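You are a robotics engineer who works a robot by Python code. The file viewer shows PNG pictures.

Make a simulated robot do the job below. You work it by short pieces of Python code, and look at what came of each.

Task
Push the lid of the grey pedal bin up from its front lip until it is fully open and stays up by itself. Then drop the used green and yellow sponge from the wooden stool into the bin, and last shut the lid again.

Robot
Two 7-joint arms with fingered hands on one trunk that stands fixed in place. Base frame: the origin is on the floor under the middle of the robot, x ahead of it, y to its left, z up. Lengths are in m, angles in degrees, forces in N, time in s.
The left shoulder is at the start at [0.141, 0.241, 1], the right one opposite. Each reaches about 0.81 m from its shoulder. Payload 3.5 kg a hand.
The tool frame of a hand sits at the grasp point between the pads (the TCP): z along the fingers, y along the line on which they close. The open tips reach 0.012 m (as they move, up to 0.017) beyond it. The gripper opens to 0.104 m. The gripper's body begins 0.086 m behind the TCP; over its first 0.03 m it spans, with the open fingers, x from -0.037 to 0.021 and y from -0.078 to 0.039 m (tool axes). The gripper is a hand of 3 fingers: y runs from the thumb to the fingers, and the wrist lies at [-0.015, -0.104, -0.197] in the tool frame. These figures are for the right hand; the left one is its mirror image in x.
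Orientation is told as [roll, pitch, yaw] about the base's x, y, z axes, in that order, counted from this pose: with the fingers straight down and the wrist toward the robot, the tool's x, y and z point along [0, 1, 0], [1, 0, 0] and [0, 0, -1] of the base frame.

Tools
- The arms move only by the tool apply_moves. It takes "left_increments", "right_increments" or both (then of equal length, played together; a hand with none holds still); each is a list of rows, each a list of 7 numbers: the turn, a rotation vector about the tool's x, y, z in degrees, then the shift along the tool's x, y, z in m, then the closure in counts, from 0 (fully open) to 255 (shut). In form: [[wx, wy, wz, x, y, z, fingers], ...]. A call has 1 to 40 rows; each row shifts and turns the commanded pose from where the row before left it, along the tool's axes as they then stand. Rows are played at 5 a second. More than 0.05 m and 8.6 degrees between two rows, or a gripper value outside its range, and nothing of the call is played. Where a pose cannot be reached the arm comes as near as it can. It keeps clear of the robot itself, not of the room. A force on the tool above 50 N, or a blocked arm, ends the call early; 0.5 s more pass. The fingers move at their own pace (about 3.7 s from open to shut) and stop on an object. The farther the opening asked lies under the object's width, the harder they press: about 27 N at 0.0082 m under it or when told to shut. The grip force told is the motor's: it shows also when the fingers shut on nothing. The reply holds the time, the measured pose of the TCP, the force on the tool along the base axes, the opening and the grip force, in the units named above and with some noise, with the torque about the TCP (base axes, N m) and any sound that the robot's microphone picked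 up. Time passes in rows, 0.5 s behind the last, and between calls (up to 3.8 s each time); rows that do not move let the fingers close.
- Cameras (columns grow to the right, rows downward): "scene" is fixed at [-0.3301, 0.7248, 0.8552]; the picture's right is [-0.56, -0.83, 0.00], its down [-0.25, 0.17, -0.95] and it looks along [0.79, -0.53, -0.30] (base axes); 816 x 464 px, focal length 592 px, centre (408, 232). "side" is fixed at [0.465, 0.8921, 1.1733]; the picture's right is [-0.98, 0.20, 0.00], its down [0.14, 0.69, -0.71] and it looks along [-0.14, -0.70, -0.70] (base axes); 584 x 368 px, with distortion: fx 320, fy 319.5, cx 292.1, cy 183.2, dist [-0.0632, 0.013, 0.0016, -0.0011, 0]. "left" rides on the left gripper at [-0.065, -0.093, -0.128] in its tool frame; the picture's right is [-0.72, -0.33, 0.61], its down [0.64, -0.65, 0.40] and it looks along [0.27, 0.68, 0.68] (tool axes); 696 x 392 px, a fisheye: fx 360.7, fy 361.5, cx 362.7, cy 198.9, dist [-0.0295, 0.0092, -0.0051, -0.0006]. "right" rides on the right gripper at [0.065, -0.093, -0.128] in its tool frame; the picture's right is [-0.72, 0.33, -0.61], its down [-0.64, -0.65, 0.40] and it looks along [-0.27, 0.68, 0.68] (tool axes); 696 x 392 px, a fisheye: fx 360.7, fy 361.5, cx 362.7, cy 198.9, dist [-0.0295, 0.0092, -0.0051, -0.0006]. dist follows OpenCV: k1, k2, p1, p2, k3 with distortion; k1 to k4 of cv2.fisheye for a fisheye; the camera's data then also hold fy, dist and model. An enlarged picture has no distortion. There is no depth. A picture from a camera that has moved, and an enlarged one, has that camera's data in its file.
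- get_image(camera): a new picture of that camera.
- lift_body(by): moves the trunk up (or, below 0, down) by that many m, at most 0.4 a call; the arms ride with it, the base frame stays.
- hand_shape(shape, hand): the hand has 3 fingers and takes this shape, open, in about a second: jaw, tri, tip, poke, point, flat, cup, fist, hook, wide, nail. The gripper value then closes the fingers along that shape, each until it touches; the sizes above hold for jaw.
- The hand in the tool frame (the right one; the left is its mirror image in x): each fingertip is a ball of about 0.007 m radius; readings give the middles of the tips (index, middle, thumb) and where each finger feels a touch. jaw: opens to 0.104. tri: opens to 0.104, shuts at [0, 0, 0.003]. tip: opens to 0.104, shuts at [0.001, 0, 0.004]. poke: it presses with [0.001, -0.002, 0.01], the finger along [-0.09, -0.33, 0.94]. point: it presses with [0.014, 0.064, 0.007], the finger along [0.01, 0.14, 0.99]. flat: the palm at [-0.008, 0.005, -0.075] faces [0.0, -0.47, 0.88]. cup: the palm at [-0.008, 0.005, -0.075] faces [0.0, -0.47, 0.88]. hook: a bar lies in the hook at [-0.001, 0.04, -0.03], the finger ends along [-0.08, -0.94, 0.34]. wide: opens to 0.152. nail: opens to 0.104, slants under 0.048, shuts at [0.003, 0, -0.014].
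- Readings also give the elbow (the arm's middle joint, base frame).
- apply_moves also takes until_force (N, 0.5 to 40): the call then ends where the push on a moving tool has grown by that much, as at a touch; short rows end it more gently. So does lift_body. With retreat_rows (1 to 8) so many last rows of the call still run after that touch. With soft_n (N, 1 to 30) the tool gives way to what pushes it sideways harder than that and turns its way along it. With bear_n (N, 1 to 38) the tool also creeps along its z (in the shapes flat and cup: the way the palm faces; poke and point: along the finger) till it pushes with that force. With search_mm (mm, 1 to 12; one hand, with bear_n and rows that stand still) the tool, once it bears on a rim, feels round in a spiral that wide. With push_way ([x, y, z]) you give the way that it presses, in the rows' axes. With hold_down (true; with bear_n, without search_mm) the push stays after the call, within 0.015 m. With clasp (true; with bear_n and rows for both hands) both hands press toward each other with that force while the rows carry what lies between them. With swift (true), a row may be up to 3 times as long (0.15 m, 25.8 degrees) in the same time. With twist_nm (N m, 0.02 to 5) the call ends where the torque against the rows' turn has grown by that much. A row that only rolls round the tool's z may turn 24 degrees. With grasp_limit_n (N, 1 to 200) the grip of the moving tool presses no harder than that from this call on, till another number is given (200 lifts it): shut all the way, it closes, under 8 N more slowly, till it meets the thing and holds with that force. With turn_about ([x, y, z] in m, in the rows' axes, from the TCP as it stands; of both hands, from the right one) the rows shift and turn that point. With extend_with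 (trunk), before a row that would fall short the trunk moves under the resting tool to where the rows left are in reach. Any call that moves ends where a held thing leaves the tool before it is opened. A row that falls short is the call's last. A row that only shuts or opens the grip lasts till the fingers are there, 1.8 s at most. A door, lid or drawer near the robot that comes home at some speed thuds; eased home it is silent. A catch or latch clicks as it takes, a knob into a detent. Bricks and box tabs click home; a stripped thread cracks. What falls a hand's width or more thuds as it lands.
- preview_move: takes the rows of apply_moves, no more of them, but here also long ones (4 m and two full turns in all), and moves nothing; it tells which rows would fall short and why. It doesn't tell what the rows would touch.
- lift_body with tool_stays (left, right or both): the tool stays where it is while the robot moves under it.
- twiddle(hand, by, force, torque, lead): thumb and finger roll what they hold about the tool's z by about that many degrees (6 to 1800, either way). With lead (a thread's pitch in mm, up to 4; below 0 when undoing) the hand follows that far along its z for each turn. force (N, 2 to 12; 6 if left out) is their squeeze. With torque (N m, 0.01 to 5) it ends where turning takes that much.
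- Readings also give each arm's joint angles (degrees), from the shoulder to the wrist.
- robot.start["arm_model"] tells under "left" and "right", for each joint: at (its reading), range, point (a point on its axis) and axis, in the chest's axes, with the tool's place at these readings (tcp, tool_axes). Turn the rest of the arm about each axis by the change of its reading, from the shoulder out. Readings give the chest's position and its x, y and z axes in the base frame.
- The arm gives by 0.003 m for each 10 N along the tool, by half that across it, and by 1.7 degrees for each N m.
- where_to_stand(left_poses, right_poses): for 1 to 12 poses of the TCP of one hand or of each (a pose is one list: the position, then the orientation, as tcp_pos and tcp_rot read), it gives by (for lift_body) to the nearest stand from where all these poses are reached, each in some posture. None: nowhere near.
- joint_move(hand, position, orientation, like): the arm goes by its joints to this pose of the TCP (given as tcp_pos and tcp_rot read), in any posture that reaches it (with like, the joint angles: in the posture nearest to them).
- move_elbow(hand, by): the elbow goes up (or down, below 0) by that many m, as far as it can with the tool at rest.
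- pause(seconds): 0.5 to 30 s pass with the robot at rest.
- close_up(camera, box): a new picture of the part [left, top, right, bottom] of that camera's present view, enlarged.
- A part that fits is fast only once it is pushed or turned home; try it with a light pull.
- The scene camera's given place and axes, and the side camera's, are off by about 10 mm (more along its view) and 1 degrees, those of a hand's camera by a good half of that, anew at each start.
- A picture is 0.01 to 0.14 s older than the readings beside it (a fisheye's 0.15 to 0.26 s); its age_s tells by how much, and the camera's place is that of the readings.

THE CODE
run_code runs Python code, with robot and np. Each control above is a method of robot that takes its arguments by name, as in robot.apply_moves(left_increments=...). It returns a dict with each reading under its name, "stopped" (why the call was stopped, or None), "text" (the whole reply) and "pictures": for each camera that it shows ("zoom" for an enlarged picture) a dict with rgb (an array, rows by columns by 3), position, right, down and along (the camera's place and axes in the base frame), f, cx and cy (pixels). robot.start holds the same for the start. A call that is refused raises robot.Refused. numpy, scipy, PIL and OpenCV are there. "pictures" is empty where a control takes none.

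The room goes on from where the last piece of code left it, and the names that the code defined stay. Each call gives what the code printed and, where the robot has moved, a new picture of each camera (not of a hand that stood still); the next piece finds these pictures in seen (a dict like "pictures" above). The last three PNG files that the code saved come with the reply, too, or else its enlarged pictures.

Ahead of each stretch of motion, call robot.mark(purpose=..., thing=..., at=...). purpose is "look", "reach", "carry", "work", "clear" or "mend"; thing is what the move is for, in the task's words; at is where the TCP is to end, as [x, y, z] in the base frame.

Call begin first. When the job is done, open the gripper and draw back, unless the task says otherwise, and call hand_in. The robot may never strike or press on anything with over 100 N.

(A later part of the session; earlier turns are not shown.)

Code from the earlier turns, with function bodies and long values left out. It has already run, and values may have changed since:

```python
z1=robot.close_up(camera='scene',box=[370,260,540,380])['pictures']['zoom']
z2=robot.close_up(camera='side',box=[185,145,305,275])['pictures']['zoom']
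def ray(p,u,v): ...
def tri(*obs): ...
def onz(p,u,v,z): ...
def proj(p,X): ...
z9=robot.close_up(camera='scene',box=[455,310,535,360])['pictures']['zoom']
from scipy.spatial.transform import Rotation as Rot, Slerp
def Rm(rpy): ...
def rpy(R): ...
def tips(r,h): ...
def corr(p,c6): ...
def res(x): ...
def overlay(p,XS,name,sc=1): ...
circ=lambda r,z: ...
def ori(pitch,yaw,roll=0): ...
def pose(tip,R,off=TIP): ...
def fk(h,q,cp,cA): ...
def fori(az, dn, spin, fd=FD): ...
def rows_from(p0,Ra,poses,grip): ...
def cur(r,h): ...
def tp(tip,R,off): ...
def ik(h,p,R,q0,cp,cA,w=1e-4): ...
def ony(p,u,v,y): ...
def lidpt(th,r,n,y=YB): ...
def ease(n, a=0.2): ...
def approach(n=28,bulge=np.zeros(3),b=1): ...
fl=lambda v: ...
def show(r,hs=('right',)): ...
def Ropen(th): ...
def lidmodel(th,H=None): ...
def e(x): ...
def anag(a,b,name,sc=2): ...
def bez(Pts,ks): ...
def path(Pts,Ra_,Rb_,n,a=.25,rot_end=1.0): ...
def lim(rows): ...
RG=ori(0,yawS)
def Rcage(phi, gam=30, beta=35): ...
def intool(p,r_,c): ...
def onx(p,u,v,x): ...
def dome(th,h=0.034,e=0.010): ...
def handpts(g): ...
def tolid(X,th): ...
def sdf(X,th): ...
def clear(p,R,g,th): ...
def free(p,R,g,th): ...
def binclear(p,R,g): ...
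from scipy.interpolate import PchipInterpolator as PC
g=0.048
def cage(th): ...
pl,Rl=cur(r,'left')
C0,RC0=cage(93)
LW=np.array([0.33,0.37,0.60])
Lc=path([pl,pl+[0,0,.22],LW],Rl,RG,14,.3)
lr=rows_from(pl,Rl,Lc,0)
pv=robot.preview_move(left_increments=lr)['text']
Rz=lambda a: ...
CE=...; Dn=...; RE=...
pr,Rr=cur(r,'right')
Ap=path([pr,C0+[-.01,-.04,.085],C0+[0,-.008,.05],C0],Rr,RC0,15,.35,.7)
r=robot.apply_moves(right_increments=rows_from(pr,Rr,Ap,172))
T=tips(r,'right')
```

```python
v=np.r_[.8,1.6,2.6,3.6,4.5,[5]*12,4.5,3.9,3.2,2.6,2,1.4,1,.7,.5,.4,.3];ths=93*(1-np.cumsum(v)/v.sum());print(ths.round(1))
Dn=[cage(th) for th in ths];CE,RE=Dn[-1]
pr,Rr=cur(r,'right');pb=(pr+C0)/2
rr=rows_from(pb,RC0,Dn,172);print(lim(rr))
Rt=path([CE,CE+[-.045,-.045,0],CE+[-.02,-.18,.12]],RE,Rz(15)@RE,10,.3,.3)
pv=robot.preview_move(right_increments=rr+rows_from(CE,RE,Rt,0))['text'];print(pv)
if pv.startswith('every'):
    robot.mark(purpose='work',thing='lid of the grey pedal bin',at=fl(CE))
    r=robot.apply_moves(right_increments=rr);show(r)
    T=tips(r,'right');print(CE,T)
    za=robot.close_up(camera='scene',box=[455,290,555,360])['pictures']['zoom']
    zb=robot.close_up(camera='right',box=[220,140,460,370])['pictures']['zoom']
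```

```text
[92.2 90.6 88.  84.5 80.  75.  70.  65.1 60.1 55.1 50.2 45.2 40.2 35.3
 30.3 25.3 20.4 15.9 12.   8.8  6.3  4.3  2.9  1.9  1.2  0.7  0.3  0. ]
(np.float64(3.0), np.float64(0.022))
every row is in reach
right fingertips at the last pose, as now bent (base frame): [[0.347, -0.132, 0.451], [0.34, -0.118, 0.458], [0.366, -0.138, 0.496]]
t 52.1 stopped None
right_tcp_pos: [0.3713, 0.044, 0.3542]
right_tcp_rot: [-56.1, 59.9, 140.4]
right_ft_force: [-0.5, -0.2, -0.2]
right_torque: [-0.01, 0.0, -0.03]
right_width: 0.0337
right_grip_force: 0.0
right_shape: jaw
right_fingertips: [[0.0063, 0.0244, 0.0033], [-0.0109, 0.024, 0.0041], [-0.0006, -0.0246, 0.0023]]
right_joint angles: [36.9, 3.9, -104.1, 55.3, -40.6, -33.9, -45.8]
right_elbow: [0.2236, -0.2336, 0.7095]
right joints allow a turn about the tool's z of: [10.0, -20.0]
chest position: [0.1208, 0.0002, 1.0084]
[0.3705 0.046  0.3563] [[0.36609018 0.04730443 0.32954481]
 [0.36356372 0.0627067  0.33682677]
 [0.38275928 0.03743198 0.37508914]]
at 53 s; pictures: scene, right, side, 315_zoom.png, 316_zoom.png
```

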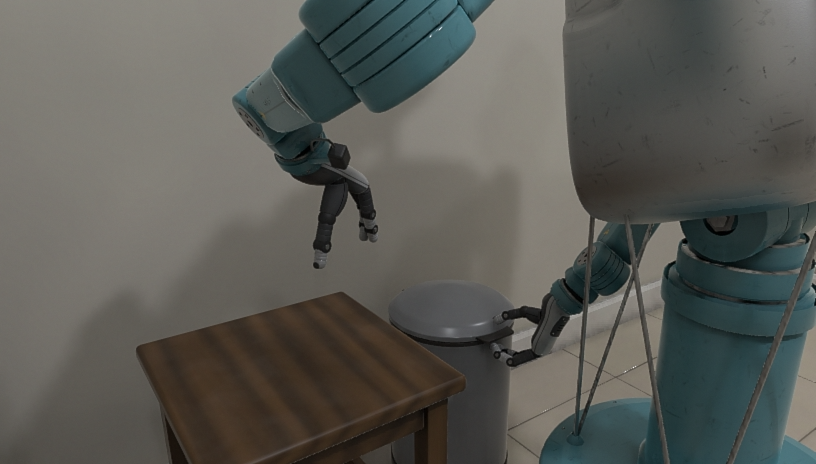

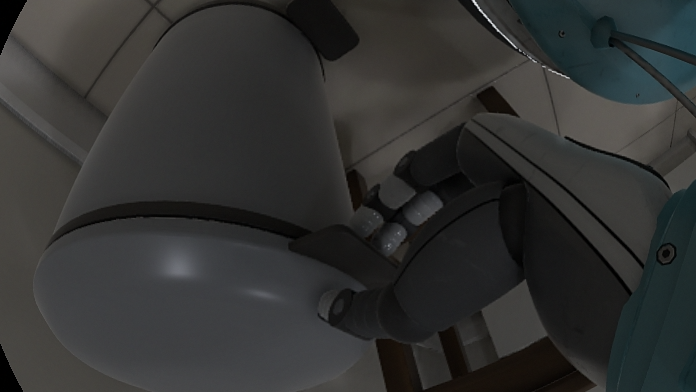

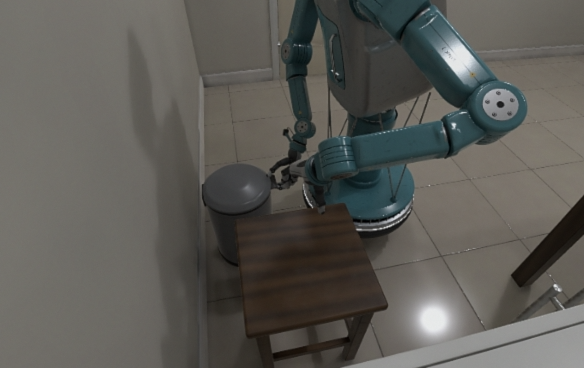

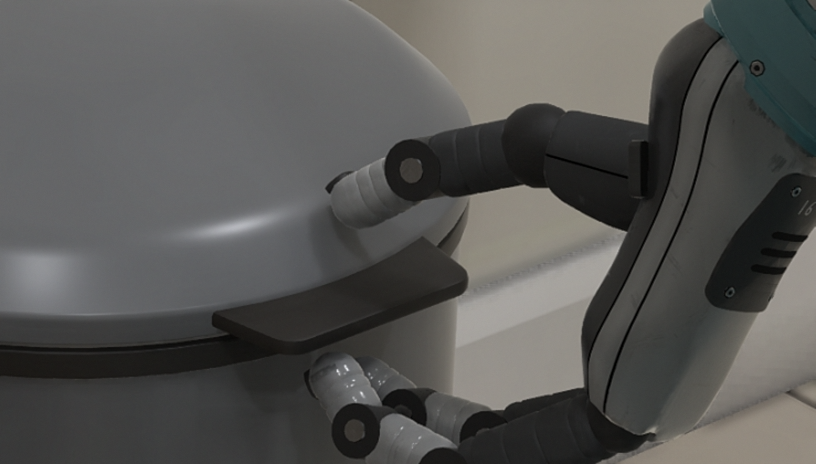

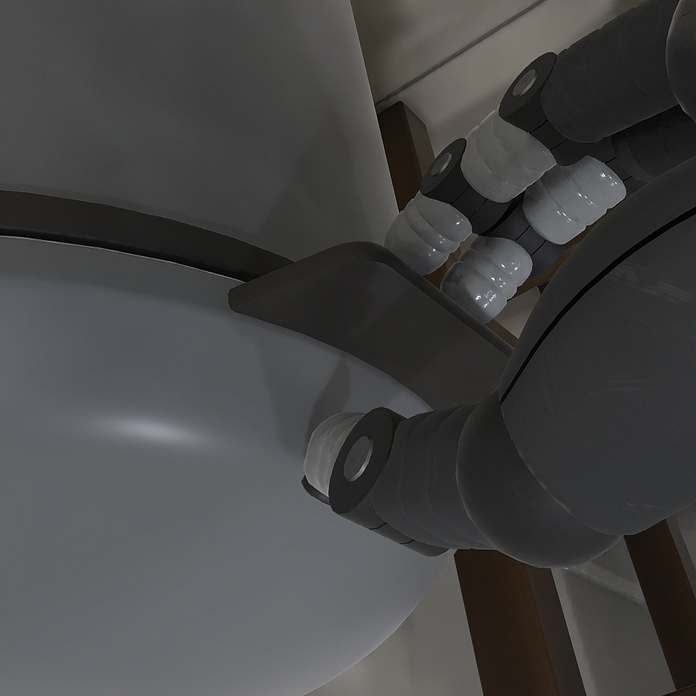

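```python
END=CE+[-.02,-.20,.16]
Rt=path([CE,CE+[-.045,-.045,0],END],RE,Rz(15)@RE,13,.3,.3)
print([round(float(min(clear(p,R,g,0).values())),4) for p,R in Rt[:6]])
rr=rows_from(CE,RE,Rt,[172]+[0]*12);print(lim(rr))
pv=robot.preview_move(right_increments=rr)['text'];print(pv)
if pv.startswith('every'):
    robot.mark(purpose='clear',thing='lid of the grey pedal bin',at=fl(END))
    r=robot.apply_moves(right_increments=rr);show(r,('left_width','right'))
    e1=robot.close_up(camera='scene',box=[370,260,540,380])['pictures']['zoom']
    e9=robot.close_up(camera='scene',box=[455,310,535,360])['pictures']['zoom']
    e2=robot.close_up(camera='side',box=[185,145,305,275])['pictures']['zoom']
    anag(z1,e1,'o1.png',1);anag(z9,e9,'o2.png',1);anag(z2,e2,'o3.png',1)
```

```text
[0.0033, 0.0058, 0.0089, 0.0172, 0.0378, 0.0628]
(np.float64(4.9), np.float64(0.029))
every row is in reach
right fingertips at the last pose, as now bent (base frame): [[0.347, -0.152, 0.491], [0.34, -0.138, 0.498], [0.366, -0.158, 0.536]]
t 57.9 stopped None
left_width: 0.097
right_tcp_pos: [0.3512, -0.1545, 0.5164]
right_tcp_rot: [-56.0, 59.7, 155.6]
right_ft_force: [0.2, 0.0, 0.3]
right_torque: [0.04, 0.0, 0.02]
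right_width: 0.098
right_grip_force: 0.0
right_shape: jaw
right_fingertips: [[0.0052, 0.0584, 0.0021], [-0.0114, 0.0586, 0.0044], [0.0001, -0.0595, 0.001]]
right_joint angles: [60.8, 58.0, -119.8, 118.2, -35.9, -29.2, -62.2]
right_elbow: [0.2519, -0.4828, 0.8531]
right joints allow a turn about the tool's z of: [20.0, -160.0]
chest position: [0.1212, 0.0002, 1.0077]
at 59 s; pictures: scene, right, side, o1.png, o2.png, o3.png
```

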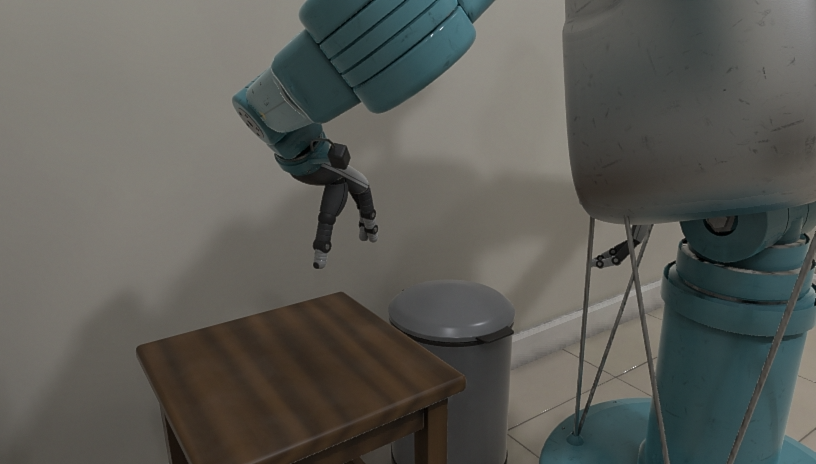

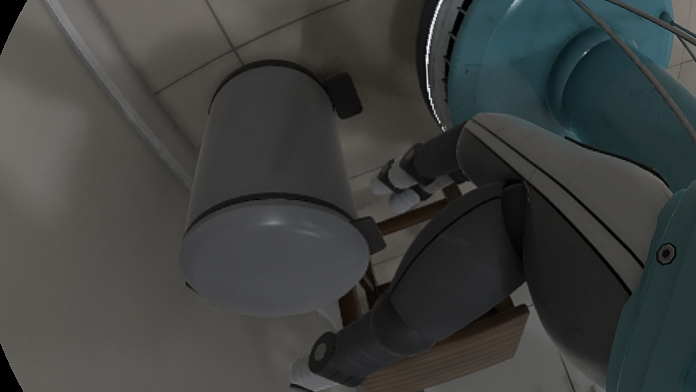

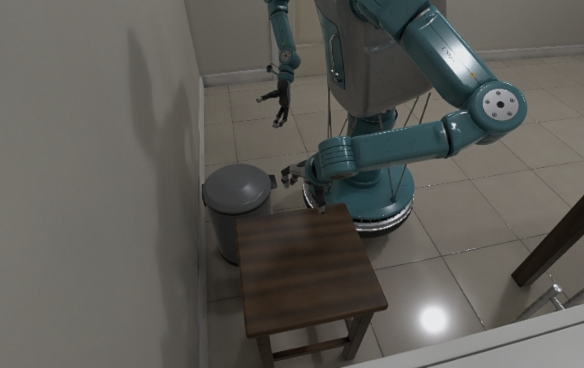

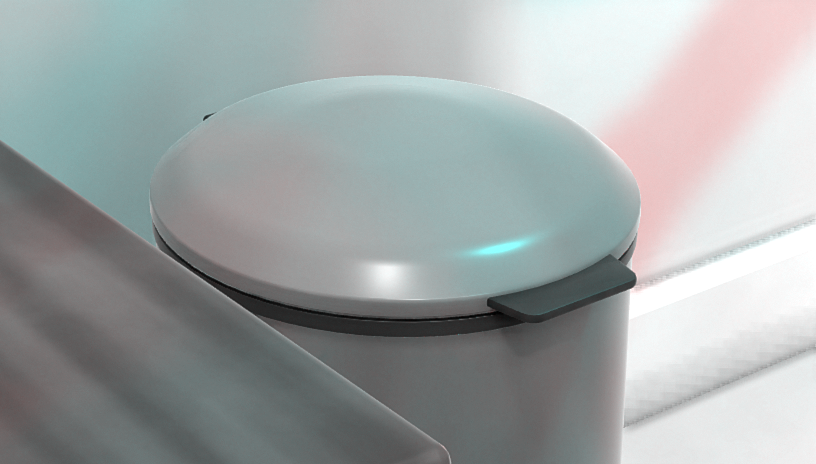

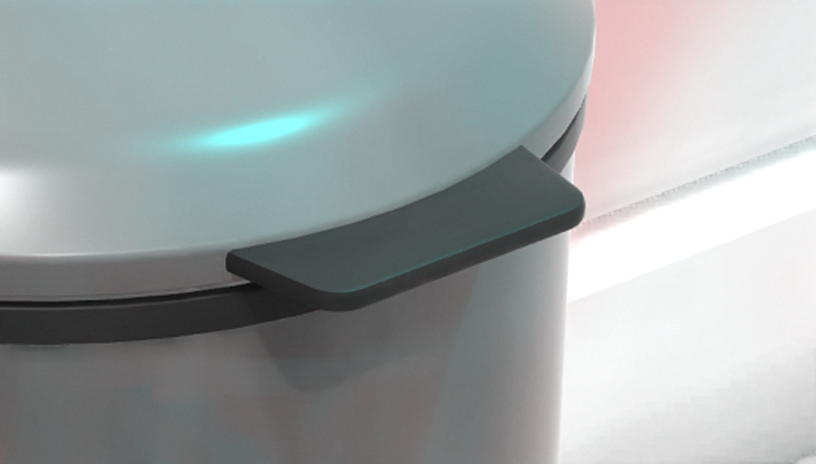

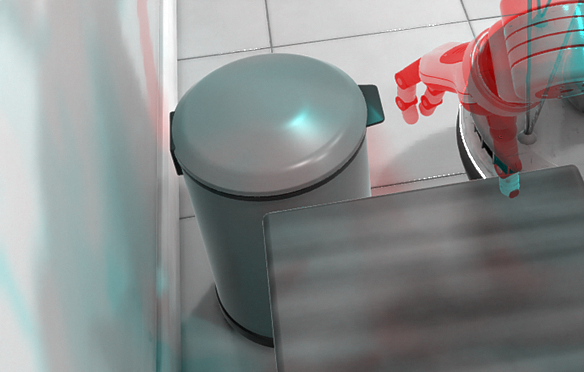

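Request:
hand_in()

```text
Handed in.
```

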